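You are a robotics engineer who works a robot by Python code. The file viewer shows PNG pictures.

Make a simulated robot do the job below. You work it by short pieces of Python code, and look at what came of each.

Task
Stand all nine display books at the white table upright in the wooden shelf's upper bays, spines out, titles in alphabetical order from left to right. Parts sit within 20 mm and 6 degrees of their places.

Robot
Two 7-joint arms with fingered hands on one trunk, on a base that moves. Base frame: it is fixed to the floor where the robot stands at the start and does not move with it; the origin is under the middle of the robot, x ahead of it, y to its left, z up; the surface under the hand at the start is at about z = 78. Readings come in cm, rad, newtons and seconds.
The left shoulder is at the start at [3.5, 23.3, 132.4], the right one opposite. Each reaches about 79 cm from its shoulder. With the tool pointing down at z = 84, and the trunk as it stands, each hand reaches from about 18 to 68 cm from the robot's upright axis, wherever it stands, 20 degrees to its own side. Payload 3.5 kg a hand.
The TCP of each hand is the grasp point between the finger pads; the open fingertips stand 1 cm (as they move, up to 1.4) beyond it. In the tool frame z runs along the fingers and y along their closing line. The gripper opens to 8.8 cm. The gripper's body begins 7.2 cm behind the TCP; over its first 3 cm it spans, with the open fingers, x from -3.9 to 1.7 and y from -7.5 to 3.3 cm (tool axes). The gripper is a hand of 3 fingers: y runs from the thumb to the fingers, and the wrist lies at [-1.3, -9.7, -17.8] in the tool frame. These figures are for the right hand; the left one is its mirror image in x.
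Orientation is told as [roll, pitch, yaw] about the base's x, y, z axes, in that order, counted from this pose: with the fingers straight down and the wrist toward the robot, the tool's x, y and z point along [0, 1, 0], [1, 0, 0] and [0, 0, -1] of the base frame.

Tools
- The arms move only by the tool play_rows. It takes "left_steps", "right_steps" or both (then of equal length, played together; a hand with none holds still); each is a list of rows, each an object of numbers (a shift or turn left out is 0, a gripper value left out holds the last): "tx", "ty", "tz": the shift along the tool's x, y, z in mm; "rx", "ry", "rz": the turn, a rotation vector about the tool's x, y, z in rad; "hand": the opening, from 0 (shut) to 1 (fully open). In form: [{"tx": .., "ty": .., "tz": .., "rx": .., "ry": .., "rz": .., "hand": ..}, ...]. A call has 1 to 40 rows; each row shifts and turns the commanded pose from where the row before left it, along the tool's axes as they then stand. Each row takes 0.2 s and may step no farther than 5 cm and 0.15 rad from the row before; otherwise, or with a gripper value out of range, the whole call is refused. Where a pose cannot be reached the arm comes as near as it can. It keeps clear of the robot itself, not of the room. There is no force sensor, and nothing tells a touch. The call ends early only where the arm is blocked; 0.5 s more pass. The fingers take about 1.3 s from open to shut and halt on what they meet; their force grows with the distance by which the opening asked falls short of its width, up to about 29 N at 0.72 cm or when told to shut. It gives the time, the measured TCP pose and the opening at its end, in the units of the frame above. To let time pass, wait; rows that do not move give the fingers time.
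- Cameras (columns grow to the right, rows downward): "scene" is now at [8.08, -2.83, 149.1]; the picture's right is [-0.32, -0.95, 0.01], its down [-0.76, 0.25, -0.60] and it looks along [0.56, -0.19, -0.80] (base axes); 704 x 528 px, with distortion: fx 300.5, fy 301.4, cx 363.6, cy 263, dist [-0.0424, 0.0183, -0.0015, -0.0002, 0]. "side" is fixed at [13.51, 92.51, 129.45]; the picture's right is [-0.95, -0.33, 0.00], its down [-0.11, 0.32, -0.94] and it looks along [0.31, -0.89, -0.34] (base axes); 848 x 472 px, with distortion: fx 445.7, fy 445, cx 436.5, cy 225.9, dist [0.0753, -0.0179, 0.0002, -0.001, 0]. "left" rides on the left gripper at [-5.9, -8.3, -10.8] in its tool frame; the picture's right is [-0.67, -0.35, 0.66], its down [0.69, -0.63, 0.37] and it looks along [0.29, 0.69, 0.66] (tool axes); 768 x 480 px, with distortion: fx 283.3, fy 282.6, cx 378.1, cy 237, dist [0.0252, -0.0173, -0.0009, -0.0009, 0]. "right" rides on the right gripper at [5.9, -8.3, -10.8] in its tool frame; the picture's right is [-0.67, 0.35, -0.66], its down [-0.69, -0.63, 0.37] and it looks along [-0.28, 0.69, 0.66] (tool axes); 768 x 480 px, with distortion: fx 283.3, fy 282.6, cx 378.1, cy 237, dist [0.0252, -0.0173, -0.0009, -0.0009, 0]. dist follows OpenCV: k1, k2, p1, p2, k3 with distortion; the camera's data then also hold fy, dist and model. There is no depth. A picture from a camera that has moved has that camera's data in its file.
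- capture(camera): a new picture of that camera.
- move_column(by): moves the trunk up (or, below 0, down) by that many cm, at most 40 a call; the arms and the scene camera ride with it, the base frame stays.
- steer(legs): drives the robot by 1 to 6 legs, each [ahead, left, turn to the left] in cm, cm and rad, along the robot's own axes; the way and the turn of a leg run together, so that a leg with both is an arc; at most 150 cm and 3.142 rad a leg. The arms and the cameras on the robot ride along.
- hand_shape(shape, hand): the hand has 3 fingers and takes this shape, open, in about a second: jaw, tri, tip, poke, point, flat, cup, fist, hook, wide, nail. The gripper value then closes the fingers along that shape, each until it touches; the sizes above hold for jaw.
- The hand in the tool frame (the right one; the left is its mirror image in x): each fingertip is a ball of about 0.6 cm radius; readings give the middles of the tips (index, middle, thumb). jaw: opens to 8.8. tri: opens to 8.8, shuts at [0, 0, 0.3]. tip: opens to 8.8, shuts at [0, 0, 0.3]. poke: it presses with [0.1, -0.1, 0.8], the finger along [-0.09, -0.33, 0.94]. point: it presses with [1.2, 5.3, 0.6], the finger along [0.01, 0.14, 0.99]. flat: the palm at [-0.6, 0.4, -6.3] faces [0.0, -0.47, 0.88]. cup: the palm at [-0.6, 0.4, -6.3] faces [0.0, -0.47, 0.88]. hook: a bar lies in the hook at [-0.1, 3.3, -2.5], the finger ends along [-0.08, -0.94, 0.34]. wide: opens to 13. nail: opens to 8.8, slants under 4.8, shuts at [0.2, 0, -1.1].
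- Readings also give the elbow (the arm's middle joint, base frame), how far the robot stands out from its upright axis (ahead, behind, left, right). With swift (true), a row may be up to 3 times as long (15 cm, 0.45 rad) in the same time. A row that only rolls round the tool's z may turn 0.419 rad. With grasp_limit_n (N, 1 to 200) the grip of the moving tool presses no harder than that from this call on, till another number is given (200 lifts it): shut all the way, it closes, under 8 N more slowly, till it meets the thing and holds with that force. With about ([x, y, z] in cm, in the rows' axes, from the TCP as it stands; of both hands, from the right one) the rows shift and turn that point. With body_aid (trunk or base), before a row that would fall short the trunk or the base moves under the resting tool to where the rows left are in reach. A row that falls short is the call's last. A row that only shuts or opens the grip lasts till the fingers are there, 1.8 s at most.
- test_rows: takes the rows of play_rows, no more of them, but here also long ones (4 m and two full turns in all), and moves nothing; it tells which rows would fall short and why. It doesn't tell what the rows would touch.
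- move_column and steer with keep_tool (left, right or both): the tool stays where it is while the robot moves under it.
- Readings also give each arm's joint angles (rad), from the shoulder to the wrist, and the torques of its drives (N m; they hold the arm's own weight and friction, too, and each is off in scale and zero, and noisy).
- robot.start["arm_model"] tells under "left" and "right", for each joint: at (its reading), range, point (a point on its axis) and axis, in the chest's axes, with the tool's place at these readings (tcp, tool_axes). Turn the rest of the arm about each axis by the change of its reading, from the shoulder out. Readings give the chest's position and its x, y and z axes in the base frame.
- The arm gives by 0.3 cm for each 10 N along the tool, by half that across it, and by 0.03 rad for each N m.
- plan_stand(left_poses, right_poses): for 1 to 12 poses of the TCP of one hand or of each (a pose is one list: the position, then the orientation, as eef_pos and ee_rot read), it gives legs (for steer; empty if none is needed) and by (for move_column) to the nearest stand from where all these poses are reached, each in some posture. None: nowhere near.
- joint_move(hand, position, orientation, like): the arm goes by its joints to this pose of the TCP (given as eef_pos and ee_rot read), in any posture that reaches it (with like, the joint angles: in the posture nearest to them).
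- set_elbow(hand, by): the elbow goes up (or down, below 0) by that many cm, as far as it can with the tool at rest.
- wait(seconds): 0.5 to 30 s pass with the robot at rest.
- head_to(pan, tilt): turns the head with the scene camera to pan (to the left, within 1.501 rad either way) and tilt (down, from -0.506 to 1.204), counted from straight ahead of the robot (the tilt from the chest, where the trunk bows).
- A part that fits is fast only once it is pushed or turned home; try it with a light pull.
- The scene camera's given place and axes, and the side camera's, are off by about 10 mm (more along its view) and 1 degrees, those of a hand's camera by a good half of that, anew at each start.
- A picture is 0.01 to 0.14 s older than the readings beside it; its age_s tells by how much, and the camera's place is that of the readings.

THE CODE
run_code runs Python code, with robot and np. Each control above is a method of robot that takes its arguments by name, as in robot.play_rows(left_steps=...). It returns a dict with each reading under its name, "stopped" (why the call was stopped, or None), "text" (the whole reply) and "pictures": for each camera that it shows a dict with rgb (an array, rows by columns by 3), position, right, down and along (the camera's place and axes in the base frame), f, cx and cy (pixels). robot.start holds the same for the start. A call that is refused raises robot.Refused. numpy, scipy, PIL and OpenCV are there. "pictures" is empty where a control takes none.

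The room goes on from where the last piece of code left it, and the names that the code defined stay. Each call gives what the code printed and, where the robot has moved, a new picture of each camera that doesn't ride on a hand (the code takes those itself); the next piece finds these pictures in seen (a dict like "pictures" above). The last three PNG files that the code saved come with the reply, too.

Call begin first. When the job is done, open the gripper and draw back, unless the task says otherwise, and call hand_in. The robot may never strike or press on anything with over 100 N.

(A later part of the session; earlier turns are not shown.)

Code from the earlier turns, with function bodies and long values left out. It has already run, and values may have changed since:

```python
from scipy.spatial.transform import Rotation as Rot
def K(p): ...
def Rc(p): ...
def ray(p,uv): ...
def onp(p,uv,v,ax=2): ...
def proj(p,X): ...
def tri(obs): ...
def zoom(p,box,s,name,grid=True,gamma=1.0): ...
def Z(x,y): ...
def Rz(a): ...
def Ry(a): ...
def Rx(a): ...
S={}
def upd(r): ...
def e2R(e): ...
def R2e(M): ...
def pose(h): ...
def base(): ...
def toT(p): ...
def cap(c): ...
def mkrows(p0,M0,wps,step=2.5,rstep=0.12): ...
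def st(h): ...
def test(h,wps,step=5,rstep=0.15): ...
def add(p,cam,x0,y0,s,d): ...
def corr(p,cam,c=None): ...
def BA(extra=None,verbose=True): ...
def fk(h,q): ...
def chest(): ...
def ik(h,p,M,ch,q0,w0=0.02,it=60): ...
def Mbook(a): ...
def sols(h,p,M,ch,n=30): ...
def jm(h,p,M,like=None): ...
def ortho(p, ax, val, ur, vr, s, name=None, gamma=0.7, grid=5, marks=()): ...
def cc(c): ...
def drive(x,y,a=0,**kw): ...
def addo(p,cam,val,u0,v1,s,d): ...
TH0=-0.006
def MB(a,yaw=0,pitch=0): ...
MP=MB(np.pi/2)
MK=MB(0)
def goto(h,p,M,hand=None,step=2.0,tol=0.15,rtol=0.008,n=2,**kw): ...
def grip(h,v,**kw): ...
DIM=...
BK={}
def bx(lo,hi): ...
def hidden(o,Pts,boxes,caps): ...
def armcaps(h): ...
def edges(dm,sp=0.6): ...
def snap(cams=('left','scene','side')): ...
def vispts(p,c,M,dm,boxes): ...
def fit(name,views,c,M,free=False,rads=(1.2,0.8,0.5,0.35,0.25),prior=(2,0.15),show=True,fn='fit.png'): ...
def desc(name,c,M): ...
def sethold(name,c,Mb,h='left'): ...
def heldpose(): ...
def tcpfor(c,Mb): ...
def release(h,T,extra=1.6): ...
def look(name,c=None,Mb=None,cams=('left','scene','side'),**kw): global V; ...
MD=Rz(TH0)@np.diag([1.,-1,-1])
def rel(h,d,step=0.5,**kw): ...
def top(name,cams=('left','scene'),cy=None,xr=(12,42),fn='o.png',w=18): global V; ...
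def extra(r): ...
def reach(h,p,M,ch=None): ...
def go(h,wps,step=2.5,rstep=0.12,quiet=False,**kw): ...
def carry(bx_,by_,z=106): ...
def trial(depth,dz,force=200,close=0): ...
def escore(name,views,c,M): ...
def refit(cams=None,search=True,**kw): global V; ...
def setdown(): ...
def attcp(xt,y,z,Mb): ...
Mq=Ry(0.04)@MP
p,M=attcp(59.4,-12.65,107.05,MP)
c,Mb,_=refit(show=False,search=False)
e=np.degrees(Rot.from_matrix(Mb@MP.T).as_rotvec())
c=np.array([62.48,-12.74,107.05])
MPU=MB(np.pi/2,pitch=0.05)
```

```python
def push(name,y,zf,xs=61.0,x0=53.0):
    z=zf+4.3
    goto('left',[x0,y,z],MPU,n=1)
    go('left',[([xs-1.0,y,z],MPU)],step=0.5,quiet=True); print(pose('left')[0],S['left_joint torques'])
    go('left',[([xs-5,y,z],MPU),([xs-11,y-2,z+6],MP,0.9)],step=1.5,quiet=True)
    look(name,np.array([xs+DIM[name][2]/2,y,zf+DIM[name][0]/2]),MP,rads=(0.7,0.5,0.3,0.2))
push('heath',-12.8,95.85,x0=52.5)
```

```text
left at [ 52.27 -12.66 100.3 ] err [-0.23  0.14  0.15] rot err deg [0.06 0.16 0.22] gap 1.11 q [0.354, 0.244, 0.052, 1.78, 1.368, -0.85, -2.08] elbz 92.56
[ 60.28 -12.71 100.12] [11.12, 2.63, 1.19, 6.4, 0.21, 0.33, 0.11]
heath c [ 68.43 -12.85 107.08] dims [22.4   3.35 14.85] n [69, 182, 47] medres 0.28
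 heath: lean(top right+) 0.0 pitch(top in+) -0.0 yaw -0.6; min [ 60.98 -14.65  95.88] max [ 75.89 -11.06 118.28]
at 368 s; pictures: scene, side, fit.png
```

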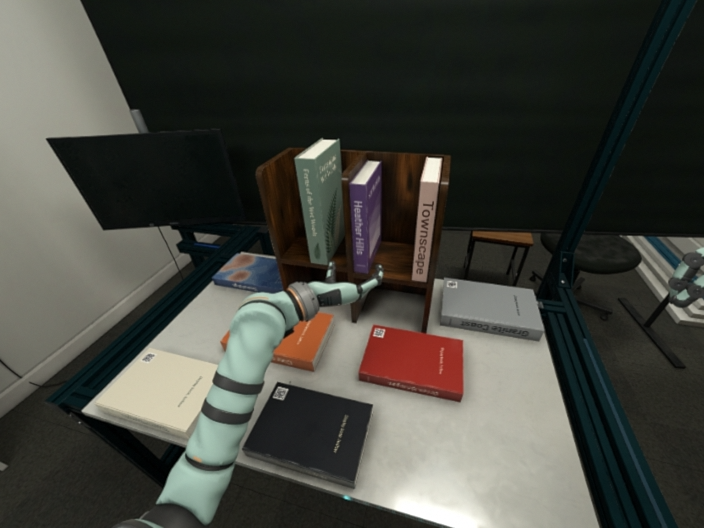

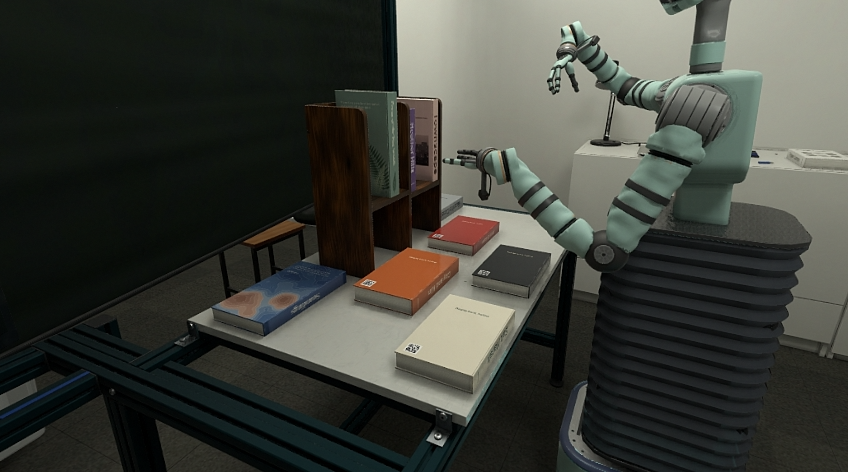

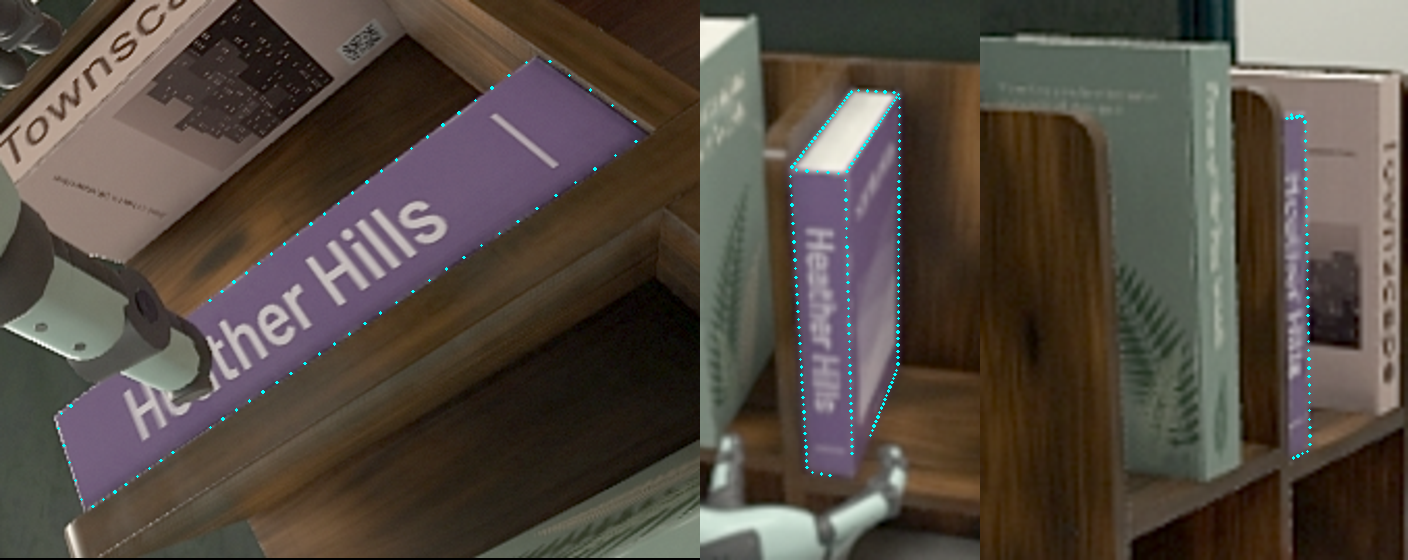

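```python
MH=Rz(0.065)@MD
go('left',[([42,-14,110],MP)],step=3,quiet=True)
drive(-13,-24)
upd(robot.head_to(pan=0.25,tilt=0.85))
go('left',[([34,-4,100],MH,0.95)],step=3,rstep=0.1)
top('night',xr=(17,47))
```

```text
base [-13.29 -23.72   0.  ]
left p [ 33.84  -3.77 100.09] x [ 1.    0.06 -0.  ] y [ 0.06 -1.    0.  ] z [-0. -0. -1.] gap 7.79 q [0.775, 0.812, -0.3, 1.707, 2.192, -1.967, -0.138] elb [ 11.49  18.41 106.26]
at 375 s; pictures: scene, side, o.png
```

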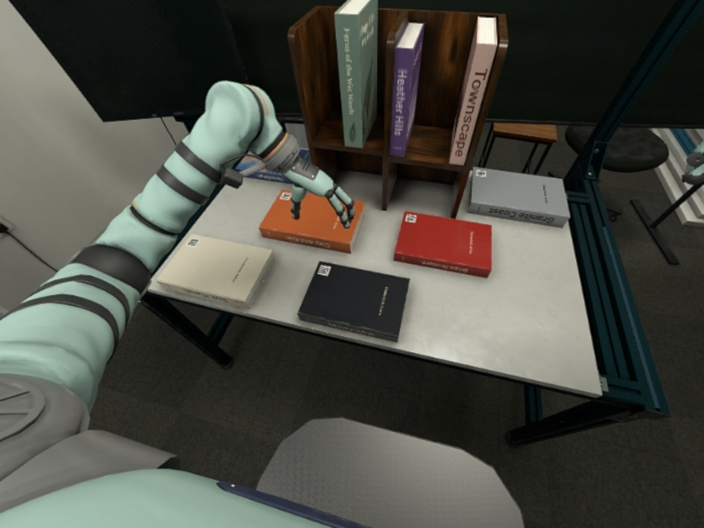

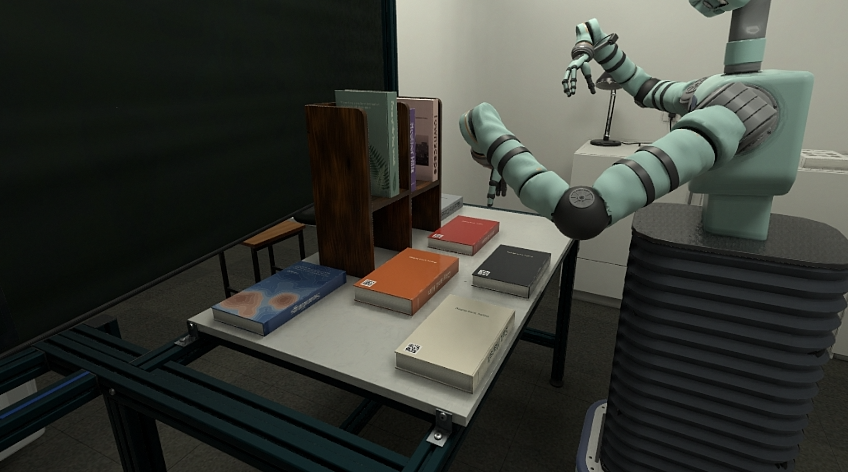

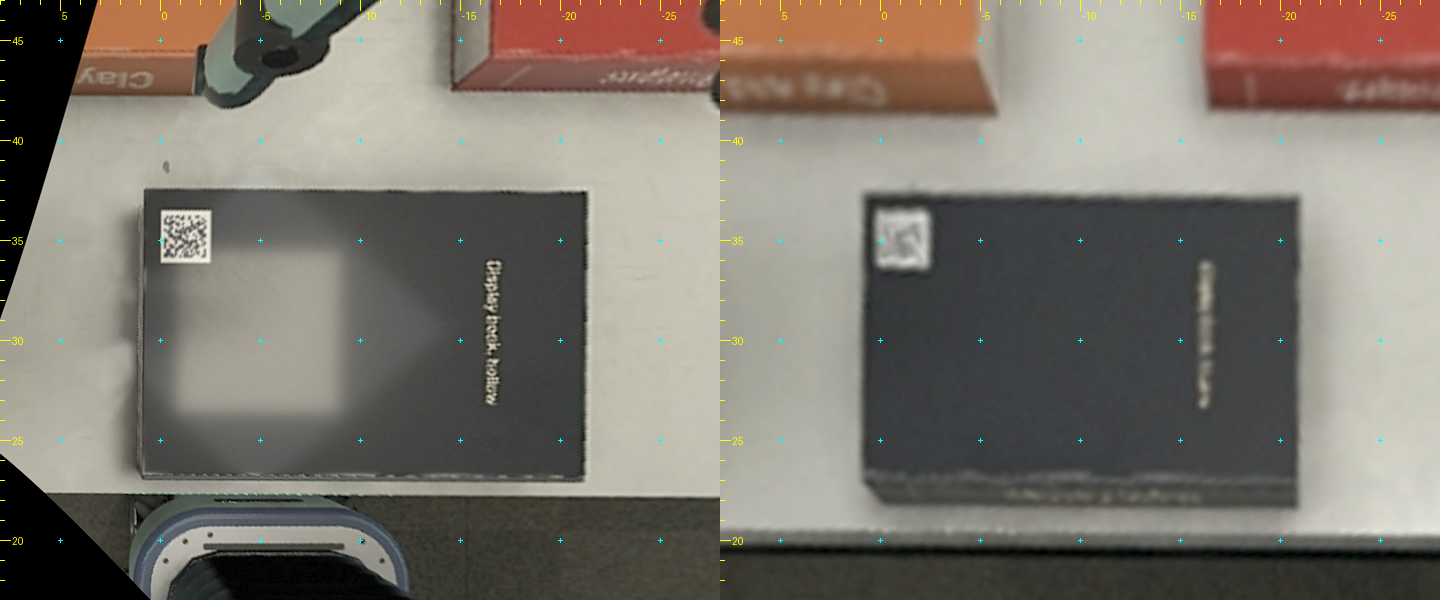

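```python
DIM['night']=[21.8,2.95,14.35]
def edge(y): return 21.8+0.005*y
def hookin(name,xfar,y,h='left',M=None,clear=1.2):
    M=MH if M is None else M
    x=xfar+1.3+clear
    go(h,[([x,y,86],M)],step=2.5,quiet=True); goto(h,[x,y,84.5],M); goto(h,[x,y,79.9],M,step=1,n=1)
hookin('night',37.4,-10.1)
go('left',[([33.5,-10.1,79.9],MH)],step=0.5)
top('night')
```

```text
left at [ 39.95 -10.21  84.5 ] err [ 0.05 -0.11  0.  ] rot err deg [ 0.01 -0.17  0.16] gap 7.79 q [0.771, 0.41, -0.326, 1.208, 1.714, -1.758, -0.592] elbz 100.27
left at [ 39.8  -10.14  80.07] err [-0.1  -0.04  0.17] rot err deg [ 0.18 -0.1  -0.41] gap 7.79 q [0.75, 0.361, -0.328, 1.084, 1.644, -1.667, -0.745] elbz 99.38
left p [ 33.46 -10.12  79.98] x [ 1.    0.06 -0.  ] y [ 0.06 -1.   -0.  ] z [-0.  0. -1.] gap 7.79 q [0.548, 0.435, -0.361, 1.443, 1.646, -1.686, -0.572] elb [ 7.22 10.44 96.46]
at 383 s; pictures: scene, side, o.png
```

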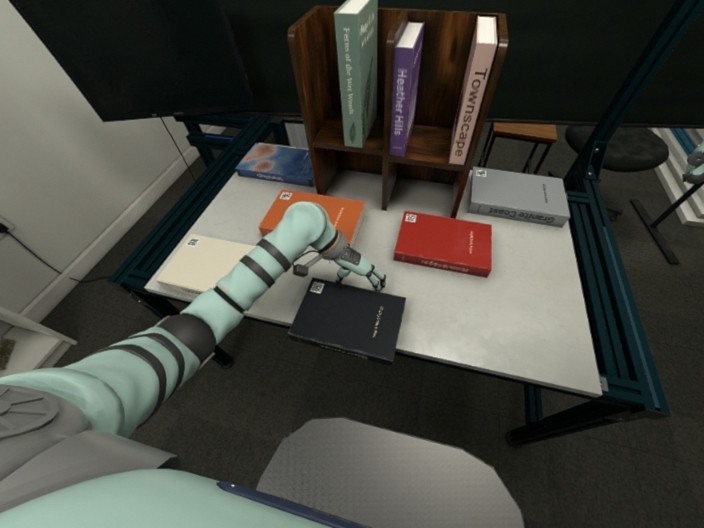

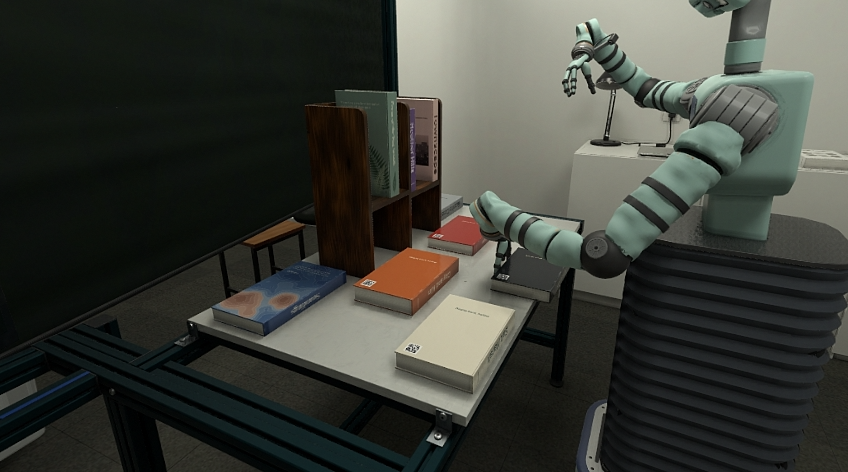

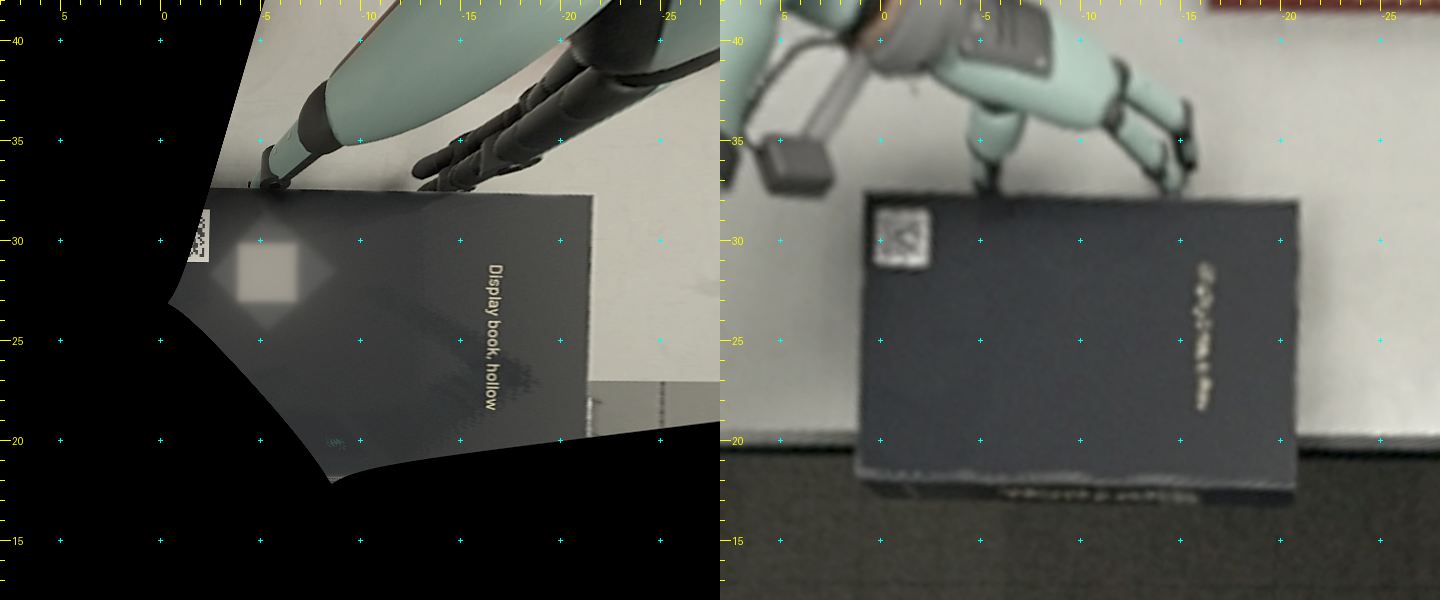

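```python
MH=Rz(0.075)@MD
def hookout(name,y,xf):
    go('left',[([xf,y,79.9],MH)],step=0.4,quiet=True); print('end',pose('left')[0])
    rel('left',[1.2,0,0],step=0.6,quiet=True); rel('left',[0,0,6],step=1.5,quiet=True)
    go('left',[([29,y+4,98],MH)],step=3,quiet=True)
    top(name,cy=y)
def topick(y,z,yaw=0):
    drive(-36,y-15.5)
    upd(robot.head_to(pan=0.25,tilt=0.75))
    Mk=MB(0,yaw=yaw)
    go('left',[([10,y,100],Ry(0.7)@MB(np.pi/4)),([9,y,92],Mk),([9,y,z],Mk,0.75)],step=2.5,rstep=0.1,quiet=True)
    goto('left',[12.5,y,z],Mk)
hookout('night',-10.1,31.6)
BK['night']=(np.array([23.25,-10.0,79.52]),MK)
topick(-10.3,79.52)
H=cc('left'); ortho(H,0,16.08,(5,-25),(72,88),36,'l.png',grid=1,gamma=.5)
look('night',rads=(0.6,0.4,0.25));
```

```text
end [ 31.53 -10.19  79.79]
base [-36.12 -26.32  -0.01]
left at [ 12.41 -10.22  79.54] err [-0.09  0.08  0.02] rot err deg [-0.08  0.06 -0.25] gap 6.66 q [0.426, 0.632, -1.042, 1.806, 0.038, -1.283, -1.393] elbz 95.96
night c [22.93 -9.89 79.72] dims [21.8   2.95 14.35] n [125, 178, 188] medres 0.4
 night: lean(top right+) 89.3 pitch(top in+) -1.6 yaw -0.9; min [ 15.45 -21.    78.09] max [30.41  1.22 81.34]
at 399 s; pictures: scene, side, o.png, l.png
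```

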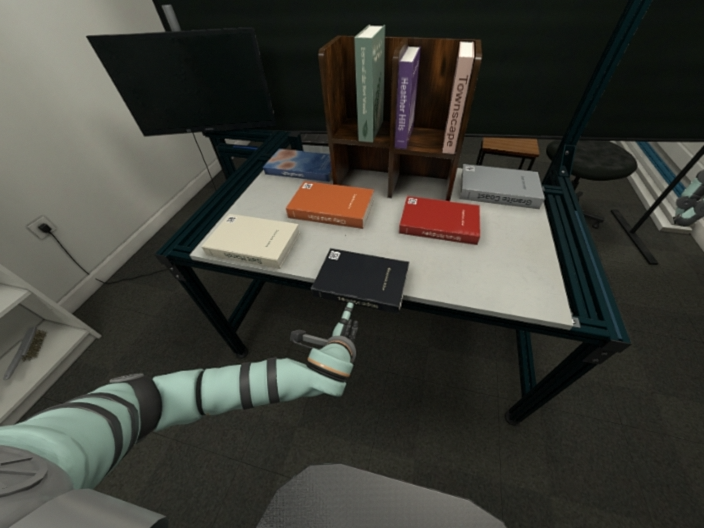

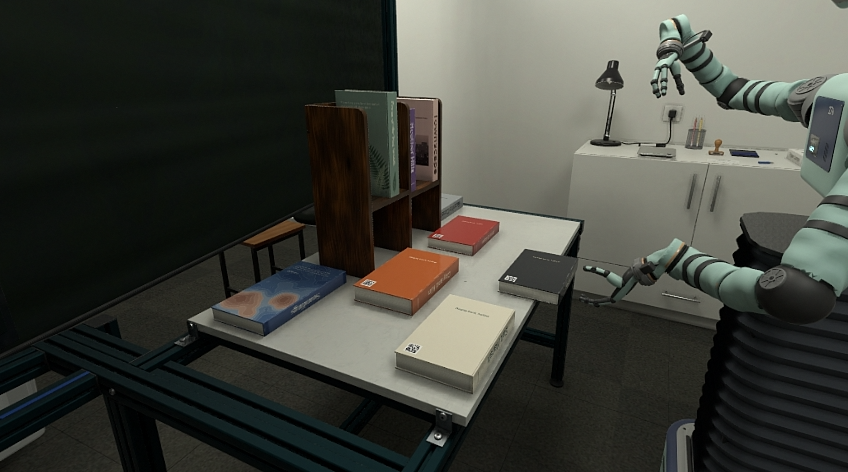

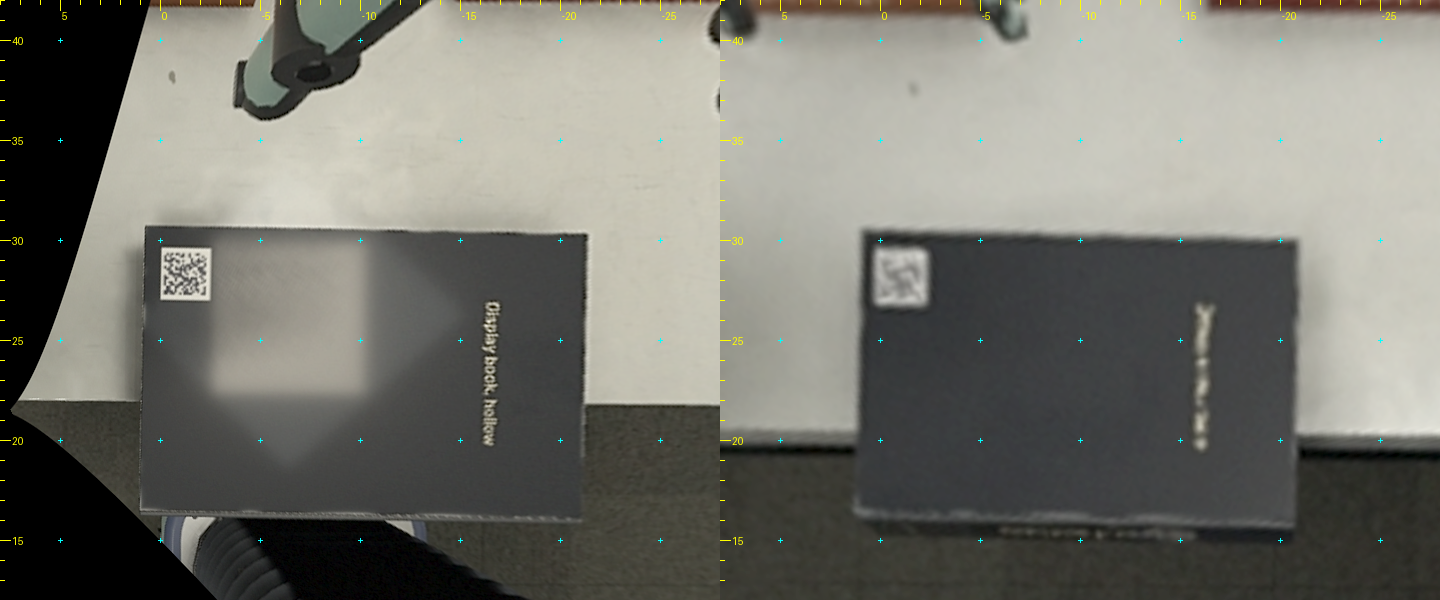

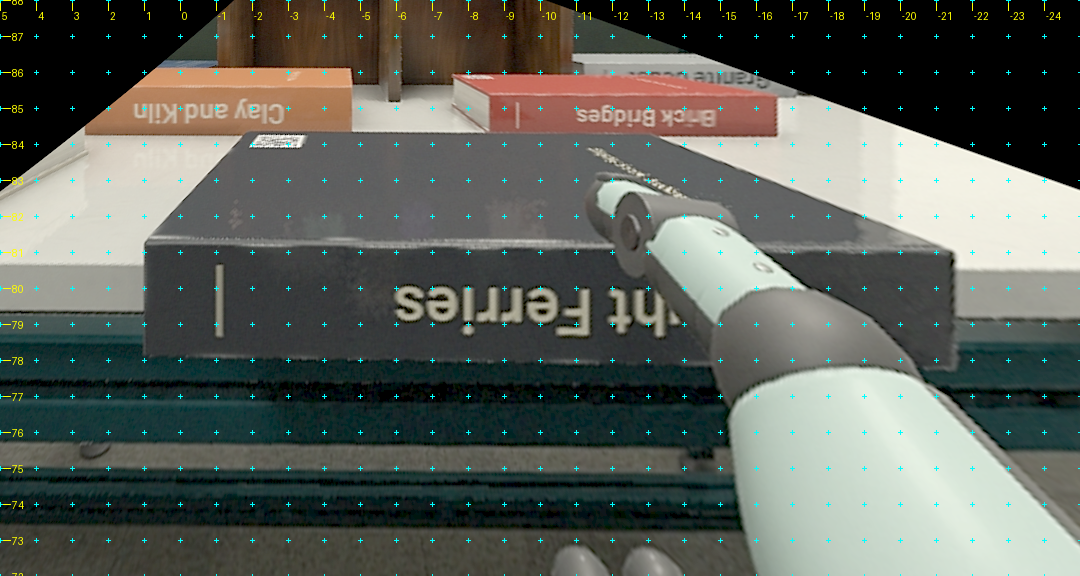

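```python
DIM['night']=[21.8,3.1,14.35]
def pick(name,xs,y,yaw,depth=4.3,off=0.6,force=24):
    T=DIM[name][1]; z=78.05+T/2; Mk=MB(0,yaw=yaw-TH0)
    c=np.array([xs,y,z])+Mk[:,2]*DIM[name][2]/2
    p=np.array([xs,y,z])+Mk[:,2]*depth+Mk[:,0]*off
    goto('left',p-Mk[:,2]*6.5,Mk,n=1)
    goto('left',p,Mk,step=0.8)
    grip('left',0,grasp_limit_n=force); sethold(name,c,Mk)
    rel('left',[-0.1,0,2.5],step=0.5,quiet=True)
    refit(search=False); print(S['left_fingertips'])
pick('night',15.95,-9.95,-0.018)
```

```text
left at [ 13.69 -10.6   79.63] err [-0.05 -0.09  0.03] rot err deg [ 0.01  0.05 -0.03] gap 6.66 q [0.461, 0.621, -1.042, 1.766, 0.059, -1.257, -1.41] elbz 95.97
left at [ 20.25 -10.65  79.53] err [ 0.01 -0.02 -0.07] rot err deg [ 0.01  0.05 -0.03] gap 6.66 q [0.613, 0.572, -1.038, 1.545, 0.127, -1.121, -1.471] elbz 97.78
gap 2.66 [[-0.78, 1.84, 0.35], [0.65, 1.89, 0.38], [0.03, -2.0, 0.17]] None [ 20.25 -10.65  79.5 ]
 in hand t [-0.63 -0.11  2.86] rot [ 0.1  -0.14  0.02]
night c [22.99 -9.99 82.22] dims [21.8   3.1  14.35] n [126, 142, 160] medres 0.32
 scores [np.float64(29.6)]
 night: lean(top right+) 88.7 pitch(top in+) -1.2 yaw -1.8; min [ 15.44 -21.16  80.34] max [30.54  1.17 84.1 ]
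 in hand t [-0.74 -0.01  2.67] rot [-0.76  0.72 -1.42]
[[-0.68, 1.75, 0.41], [0.73, 1.86, 0.23], [0.03, -2.0, 0.17]]
at 406 s; pictures: scene, side, fit.png
```

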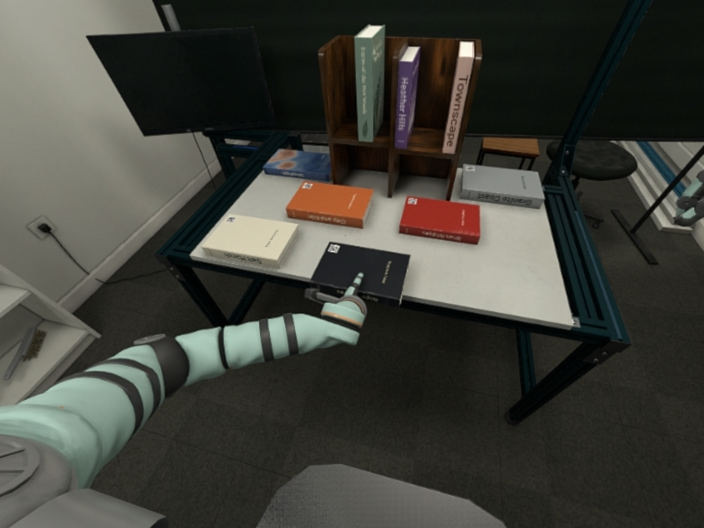

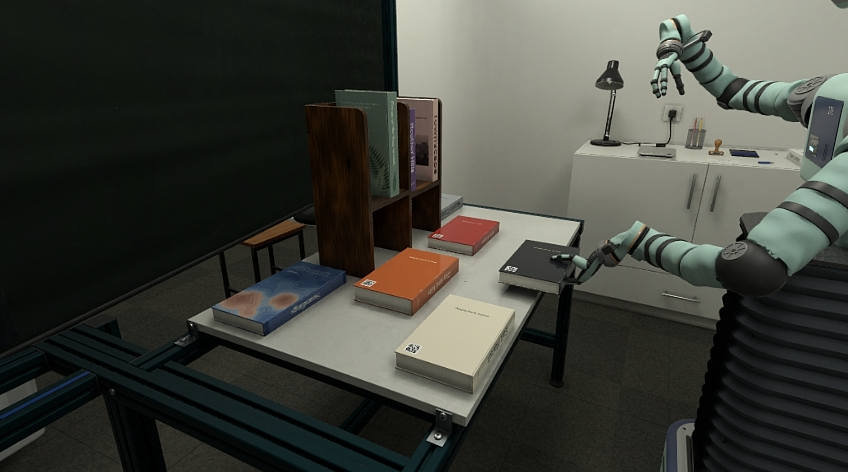

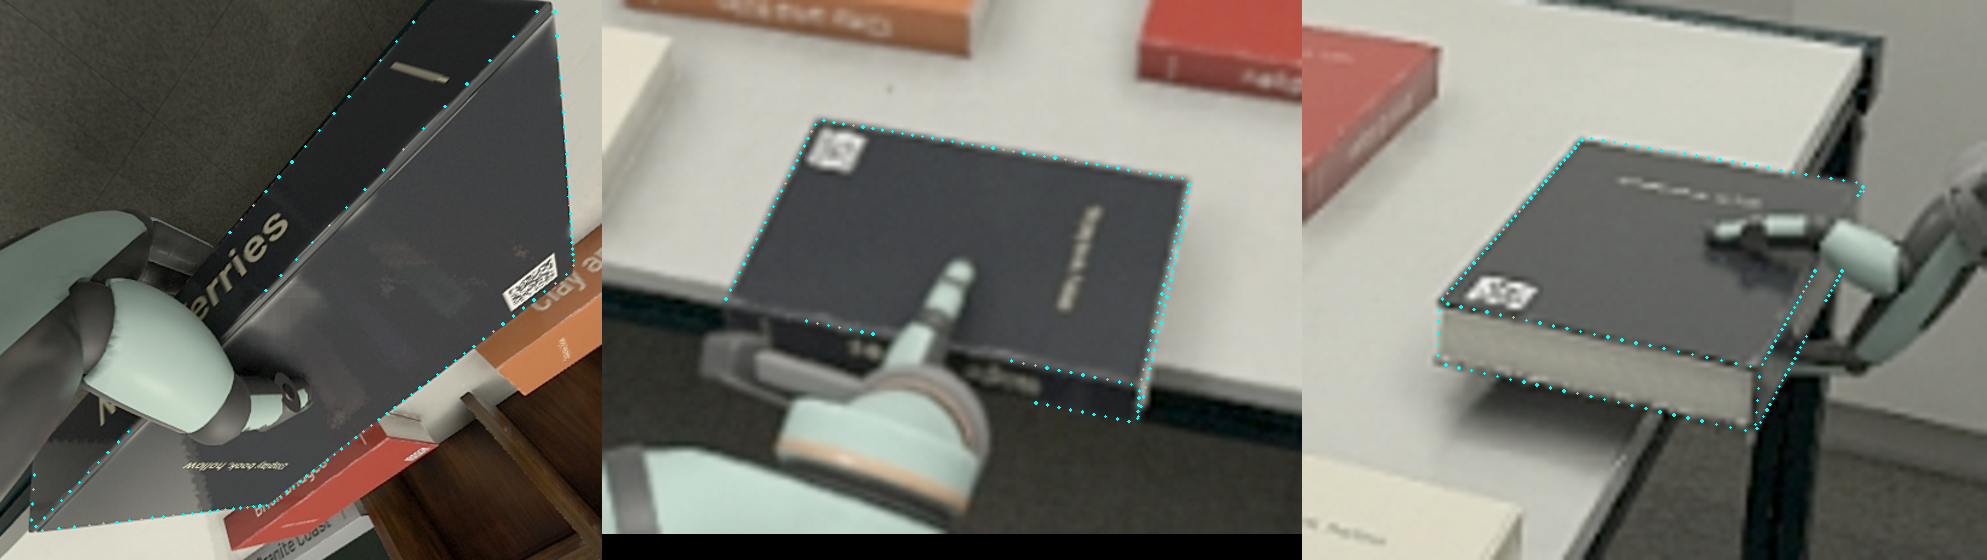

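```python
carry(-7,-33)
upd(robot.head_to(pan=0.25,tilt=0.55))
go('left',[tcpfor([49,-19,108.8],MB(0))],step=1.5,quiet=True)
upd(robot.set_elbow(hand='left',by=-14)); st('left')
def upright(y,z,x=49):
    go('left',[tcpfor([x,y,z],Ry(-0.08)@MP)],step=1,rstep=0.05)
    refit(); print(S['left_fingertips'])
upright(-19,108.8)
```

```text
base [-21.67 -29.32   0.01]
base [ -7.17 -33.27  -0.01]
left p [ 44.21 -17.02 105.92] x [-0.03 -1.   -0.  ] y [ 0.  0. -1.] z [ 1.   -0.03  0.  ] gap 2.18 q [0.784, 0.775, -0.674, 2.3, 0.997, -2.051, -1.36] elb [ 18.43   7.44 104.5 ]
left p [ 46.35 -19.73 108.56] x [ 0.01 -1.   -0.02] y [ 0.01  0.02 -1.  ] z [1.   0.01 0.01] gap 2.18 q [0.628, 0.066, -0.264, 2.173, 0.613, -2.246, -1.976] elb [ 15.49 -10.06  94.84]
left p [ 46.39 -19.42 109.41] x [-0.06 -0.03  1.  ] y [ 0.01 -1.   -0.03] z [1.   0.   0.07] gap 2.21 q [0.314, 0.216, -0.037, 2.183, 1.012, -0.939, -1.686] elb [ 7.21 -3.41 91.28]
night c [ 49.03 -19.17 108.71] dims [21.8   3.1  14.35] n [131, 142, 179] medres 0.32
 scores [np.float64(30.2), np.float64(30.1), np.float64(30.1)]
 night: lean(top right+) 1.3 pitch(top in+) 1.9 yaw 0.1; min [ 41.49 -21.01  97.55] max [ 56.57 -17.34 119.88]
 in hand t [-0.87 -0.21  2.59] rot [-0.64 -5.63 -0.28]
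[[-0.68, 1.75, 0.41], [0.69, 1.74, 0.28], [-0.03, -2.03, 0.22]]
at 425 s; pictures: scene, side, fit.png
```

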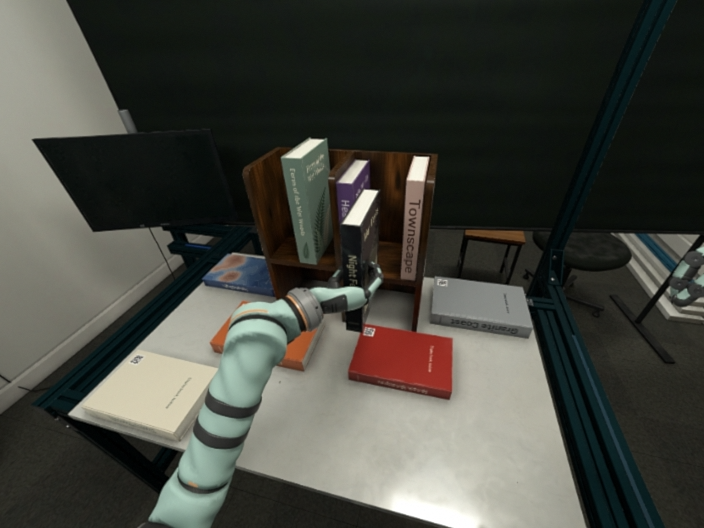

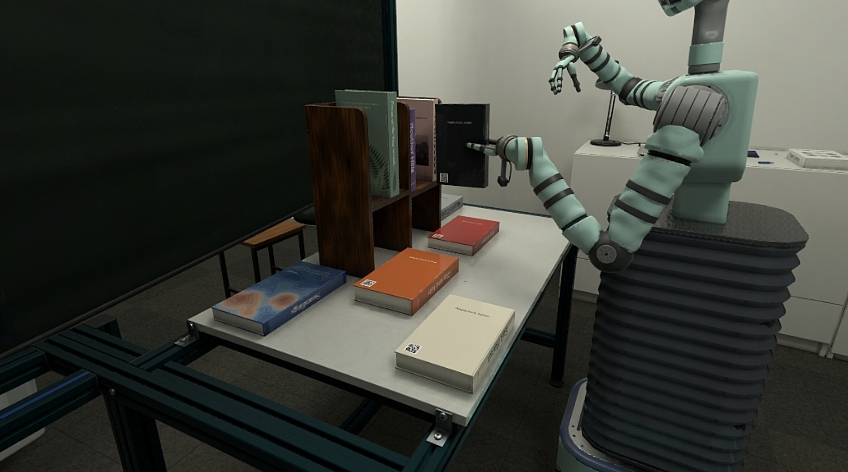

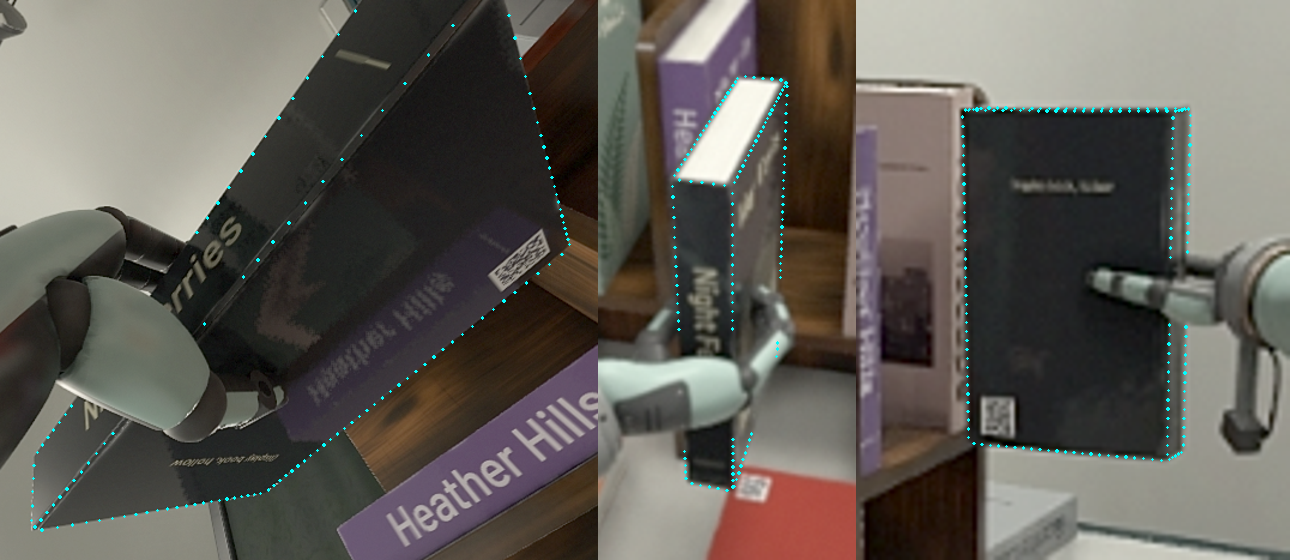

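```python
go('left',[tcpfor([51,-17.8,108.1],MP),attcp(59.6,-17.8,107.9,MP)],step=0.7,rstep=0.025)
refit(); print(S['left_fingertips'])
```

```text
left p [ 59.39 -17.66 108.52] x [-0.1   0.    0.99] y [ 0.01 -1.    0.  ] z [0.99 0.01 0.1 ] gap 2.13 q [0.614, 0.328, -0.056, 1.614, 1.306, -0.635, -2.096] elb [16.03 -2.   96.36]
night c [ 62.23 -17.53 107.78] dims [21.8   3.1  14.35] n [76, 158, 96] medres 0.33
 scores [np.float64(26.3), np.float64(26.1), np.float64(26.1)]
 night: lean(top right+) -0.6 pitch(top in+) 1.8 yaw 1.7; min [ 54.67 -19.37  96.64] max [ 69.78 -15.69 118.92]
 in hand t [-1.04 -0.12  2.75] rot [ 1.04 -7.81 -0.45]
[[-0.79, 1.8, 0.45], [1.08, 1.82, 0.35], [-0.03, -2.03, 0.22]]
at 430 s; pictures: scene, side, fit.png
```

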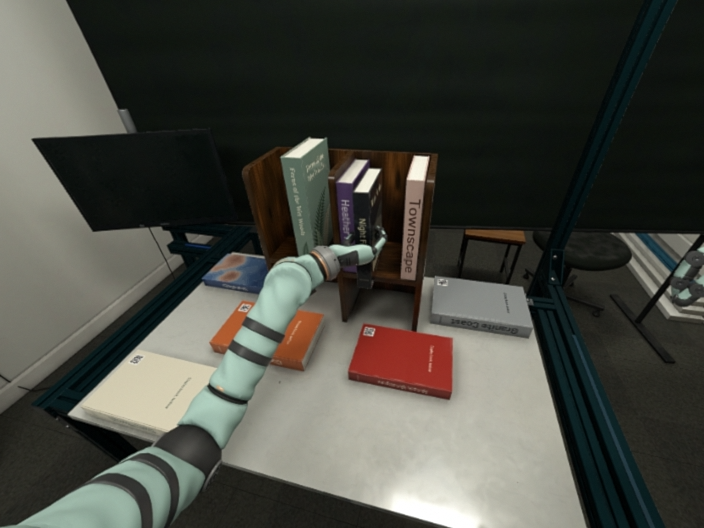

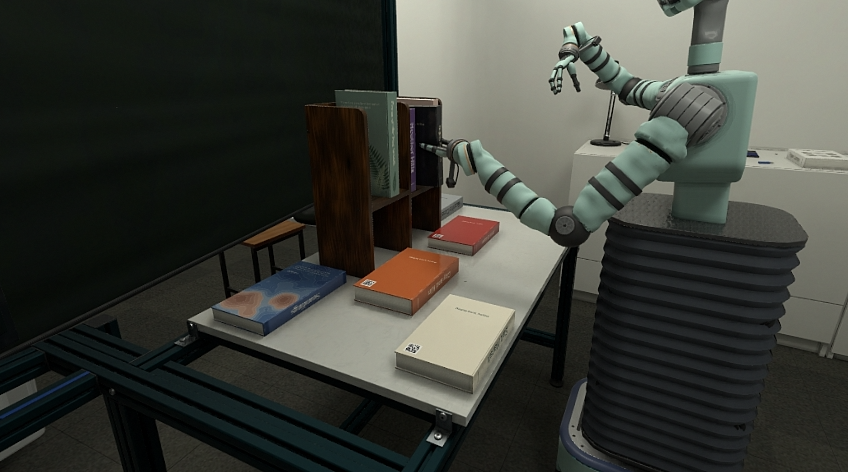

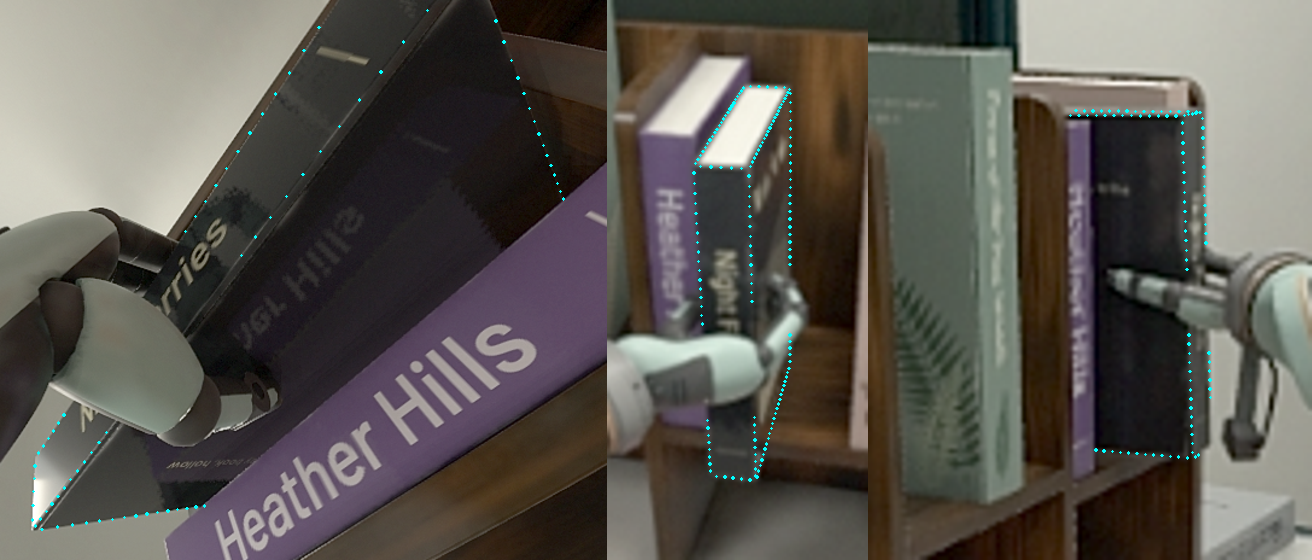

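```python
def land(name,xt,y,zf,ypress=None):
    Hh=DIM[name][0]; zc=zf+Hh/2
    go('left',[attcp(xt,y if ypress is None else ypress,zc+0.45,MP)],step=0.3,rstep=0.02,quiet=True)
    p,M=attcp(xt,y,zc,MP); goto('left',p,M,step=0.3,n=1)
    c,Mb,_=refit(search=False,fn='fit0.png')
    e=np.degrees(Rot.from_matrix(Mb@MP.T).as_rotvec())
    if abs(e[0])<2.2 and abs(e[1])<2 and c[0]>61.8 and abs(c[2]-zc)<0.35:
        release('left',DIM[name][1],1.7)
        rel('left',[-2,0,0],step=0.4,quiet=True)
        c2=np.array([c[0],c[1],zc]); look(name,c2,MP,rads=(0.4,0.3,0.2))
        return True
    print('NOT RELEASED'); return False
ok=land('night',59.7,-15.95,95.85,ypress=-15.8)
```

```text
left at [ 59.73 -16.15 107.44] err [ 0.03 -0.14  0.04] rot err deg [-0.29  0.18 -0.09] gap 2.15 q [0.595, 0.375, -0.047, 1.555, 1.557, -0.62, -2.339] elbz 96.65
night c [ 62.31 -15.95 106.8 ] dims [21.8   3.1  14.35] n [65, 160, 82] medres 0.54
 scores [np.float64(26.8)]
 night: lean(top right+) 0.9 pitch(top in+) 0.3 yaw -1.3; min [ 55.03 -17.89  95.83] max [ 69.59 -14.02 117.77]
 in hand t [-0.98 -0.25  2.47] rot [-0.26 -7.99  0.69]
gap 4.83 [[-0.7, 2.97, 0.29], [0.71, 3.09, 0.29], [-0.1, -3.17, 0.2]]
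night c [ 62.34 -16.18 106.71] dims [21.8   3.1  14.35] n [75, 164, 100] medres 0.42
 night: lean(top right+) 0.8 pitch(top in+) 0.1 yaw -1.7; min [ 55.1  -18.14  95.78] max [ 69.58 -14.22 117.65]
at 436 s; pictures: scene, side, fit0.png, fit.png
```

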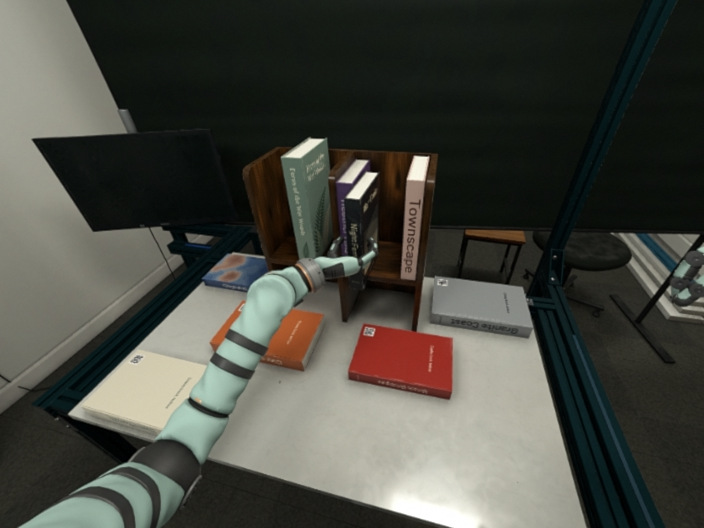

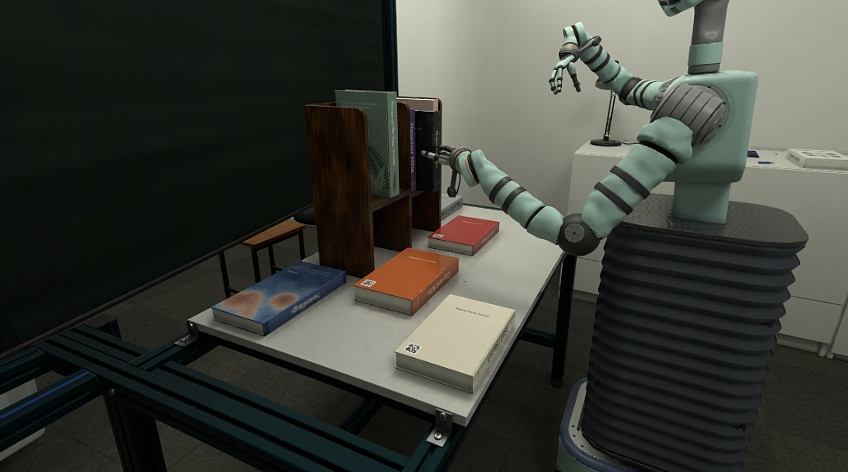

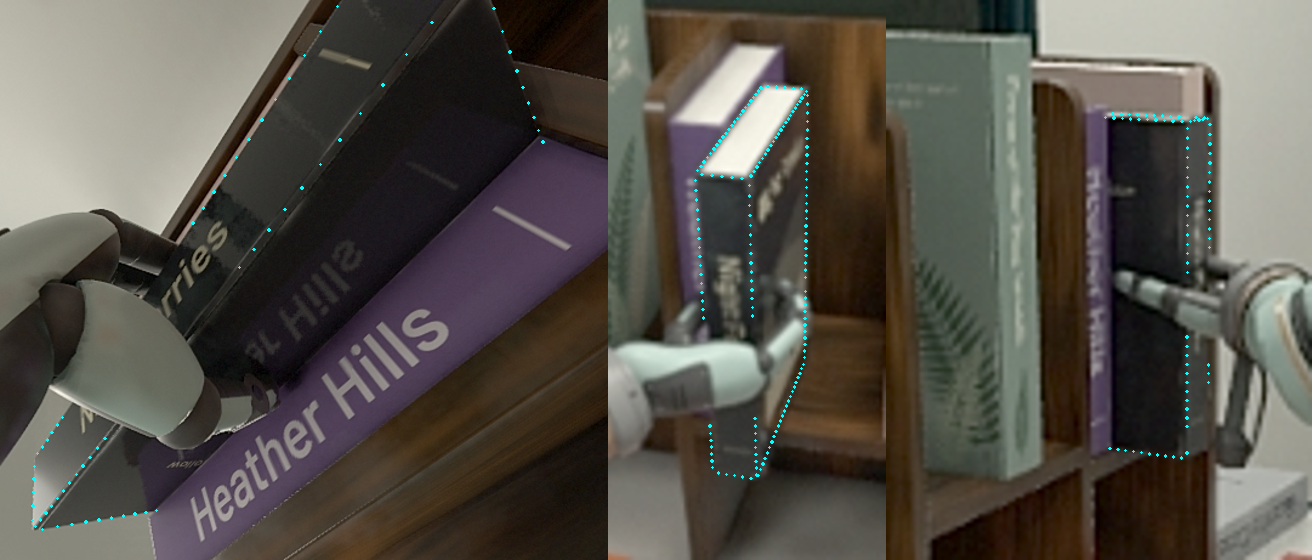

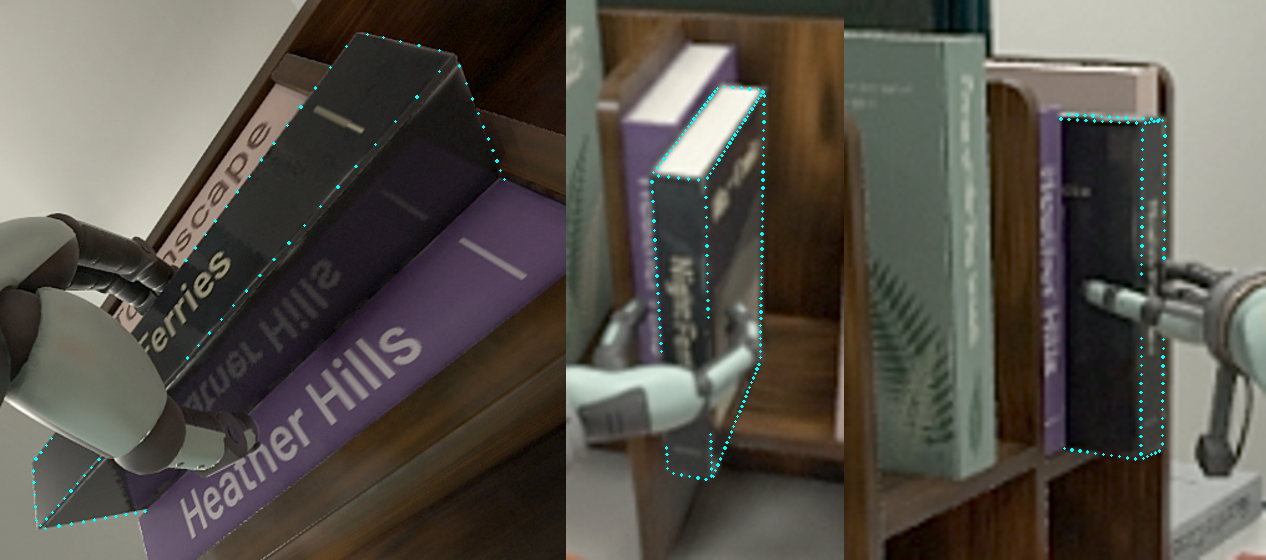

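```python
def push(name,y,zf,xs=61.0,yaw=0.0,dy=0.0):
    z=zf+4.3; Mp=MB(np.pi/2,yaw=yaw,pitch=0.03); xsp=BK[name][0][0]-DIM[name][2]/2
    p,M=pose('left'); go('left',[([xsp-3.2,p[1],p[2]],M)],step=0.8,quiet=True)
    go('left',[([xsp-3.2,y,z],Mp,0.1)],step=1.5,rstep=0.06,quiet=True); grip('left',0.1)
    goto('left',[xsp-2,y,z],Mp,n=1)
    go('left',[([xs-1.0,y+dy,z],Mp)],step=0.5,quiet=True); print(pose('left')[0],S['left_joint torques'])
    go('left',[([xs-5,y,z],Mp),([xs-11,y-2,z+6],MP,0.9)],step=1.5,quiet=True)
    look(name,np.array([xs+DIM[name][2]/2,y+dy,zf+DIM[name][0]/2]),MP,rads=(0.7,0.5,0.3,0.2))
push('night',-16.0,95.85,yaw=0.03)
```

```text
gap 0.85 [[-0.72, 0.8, 0.24], [0.74, 0.84, 0.17], [0.0, -0.62, 0.06]] None [ 52.01 -15.73 100.29]
left at [ 53.18 -16.11 100.17] err [ 0.01 -0.11  0.02] rot err deg [ 0.05  0.1  -0.01] gap 0.95 q [0.354, 0.325, -0.075, 1.787, 1.243, -0.656, -2.009] elbz 92.58
[ 60.   -15.78 100.17] [10.68, 2.92, 2.34, 6.22, 0.14, 0.39, 0.08]
night c [ 68.22 -16.16 106.76] dims [21.8   3.1  14.35] n [65, 187, 85] medres 0.32
 night: lean(top right+) 0.2 pitch(top in+) 0.1 yaw -0.0; min [ 61.02 -17.79  95.85] max [ 75.41 -14.53 117.68]
at 446 s; pictures: scene, side, fit.png
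```

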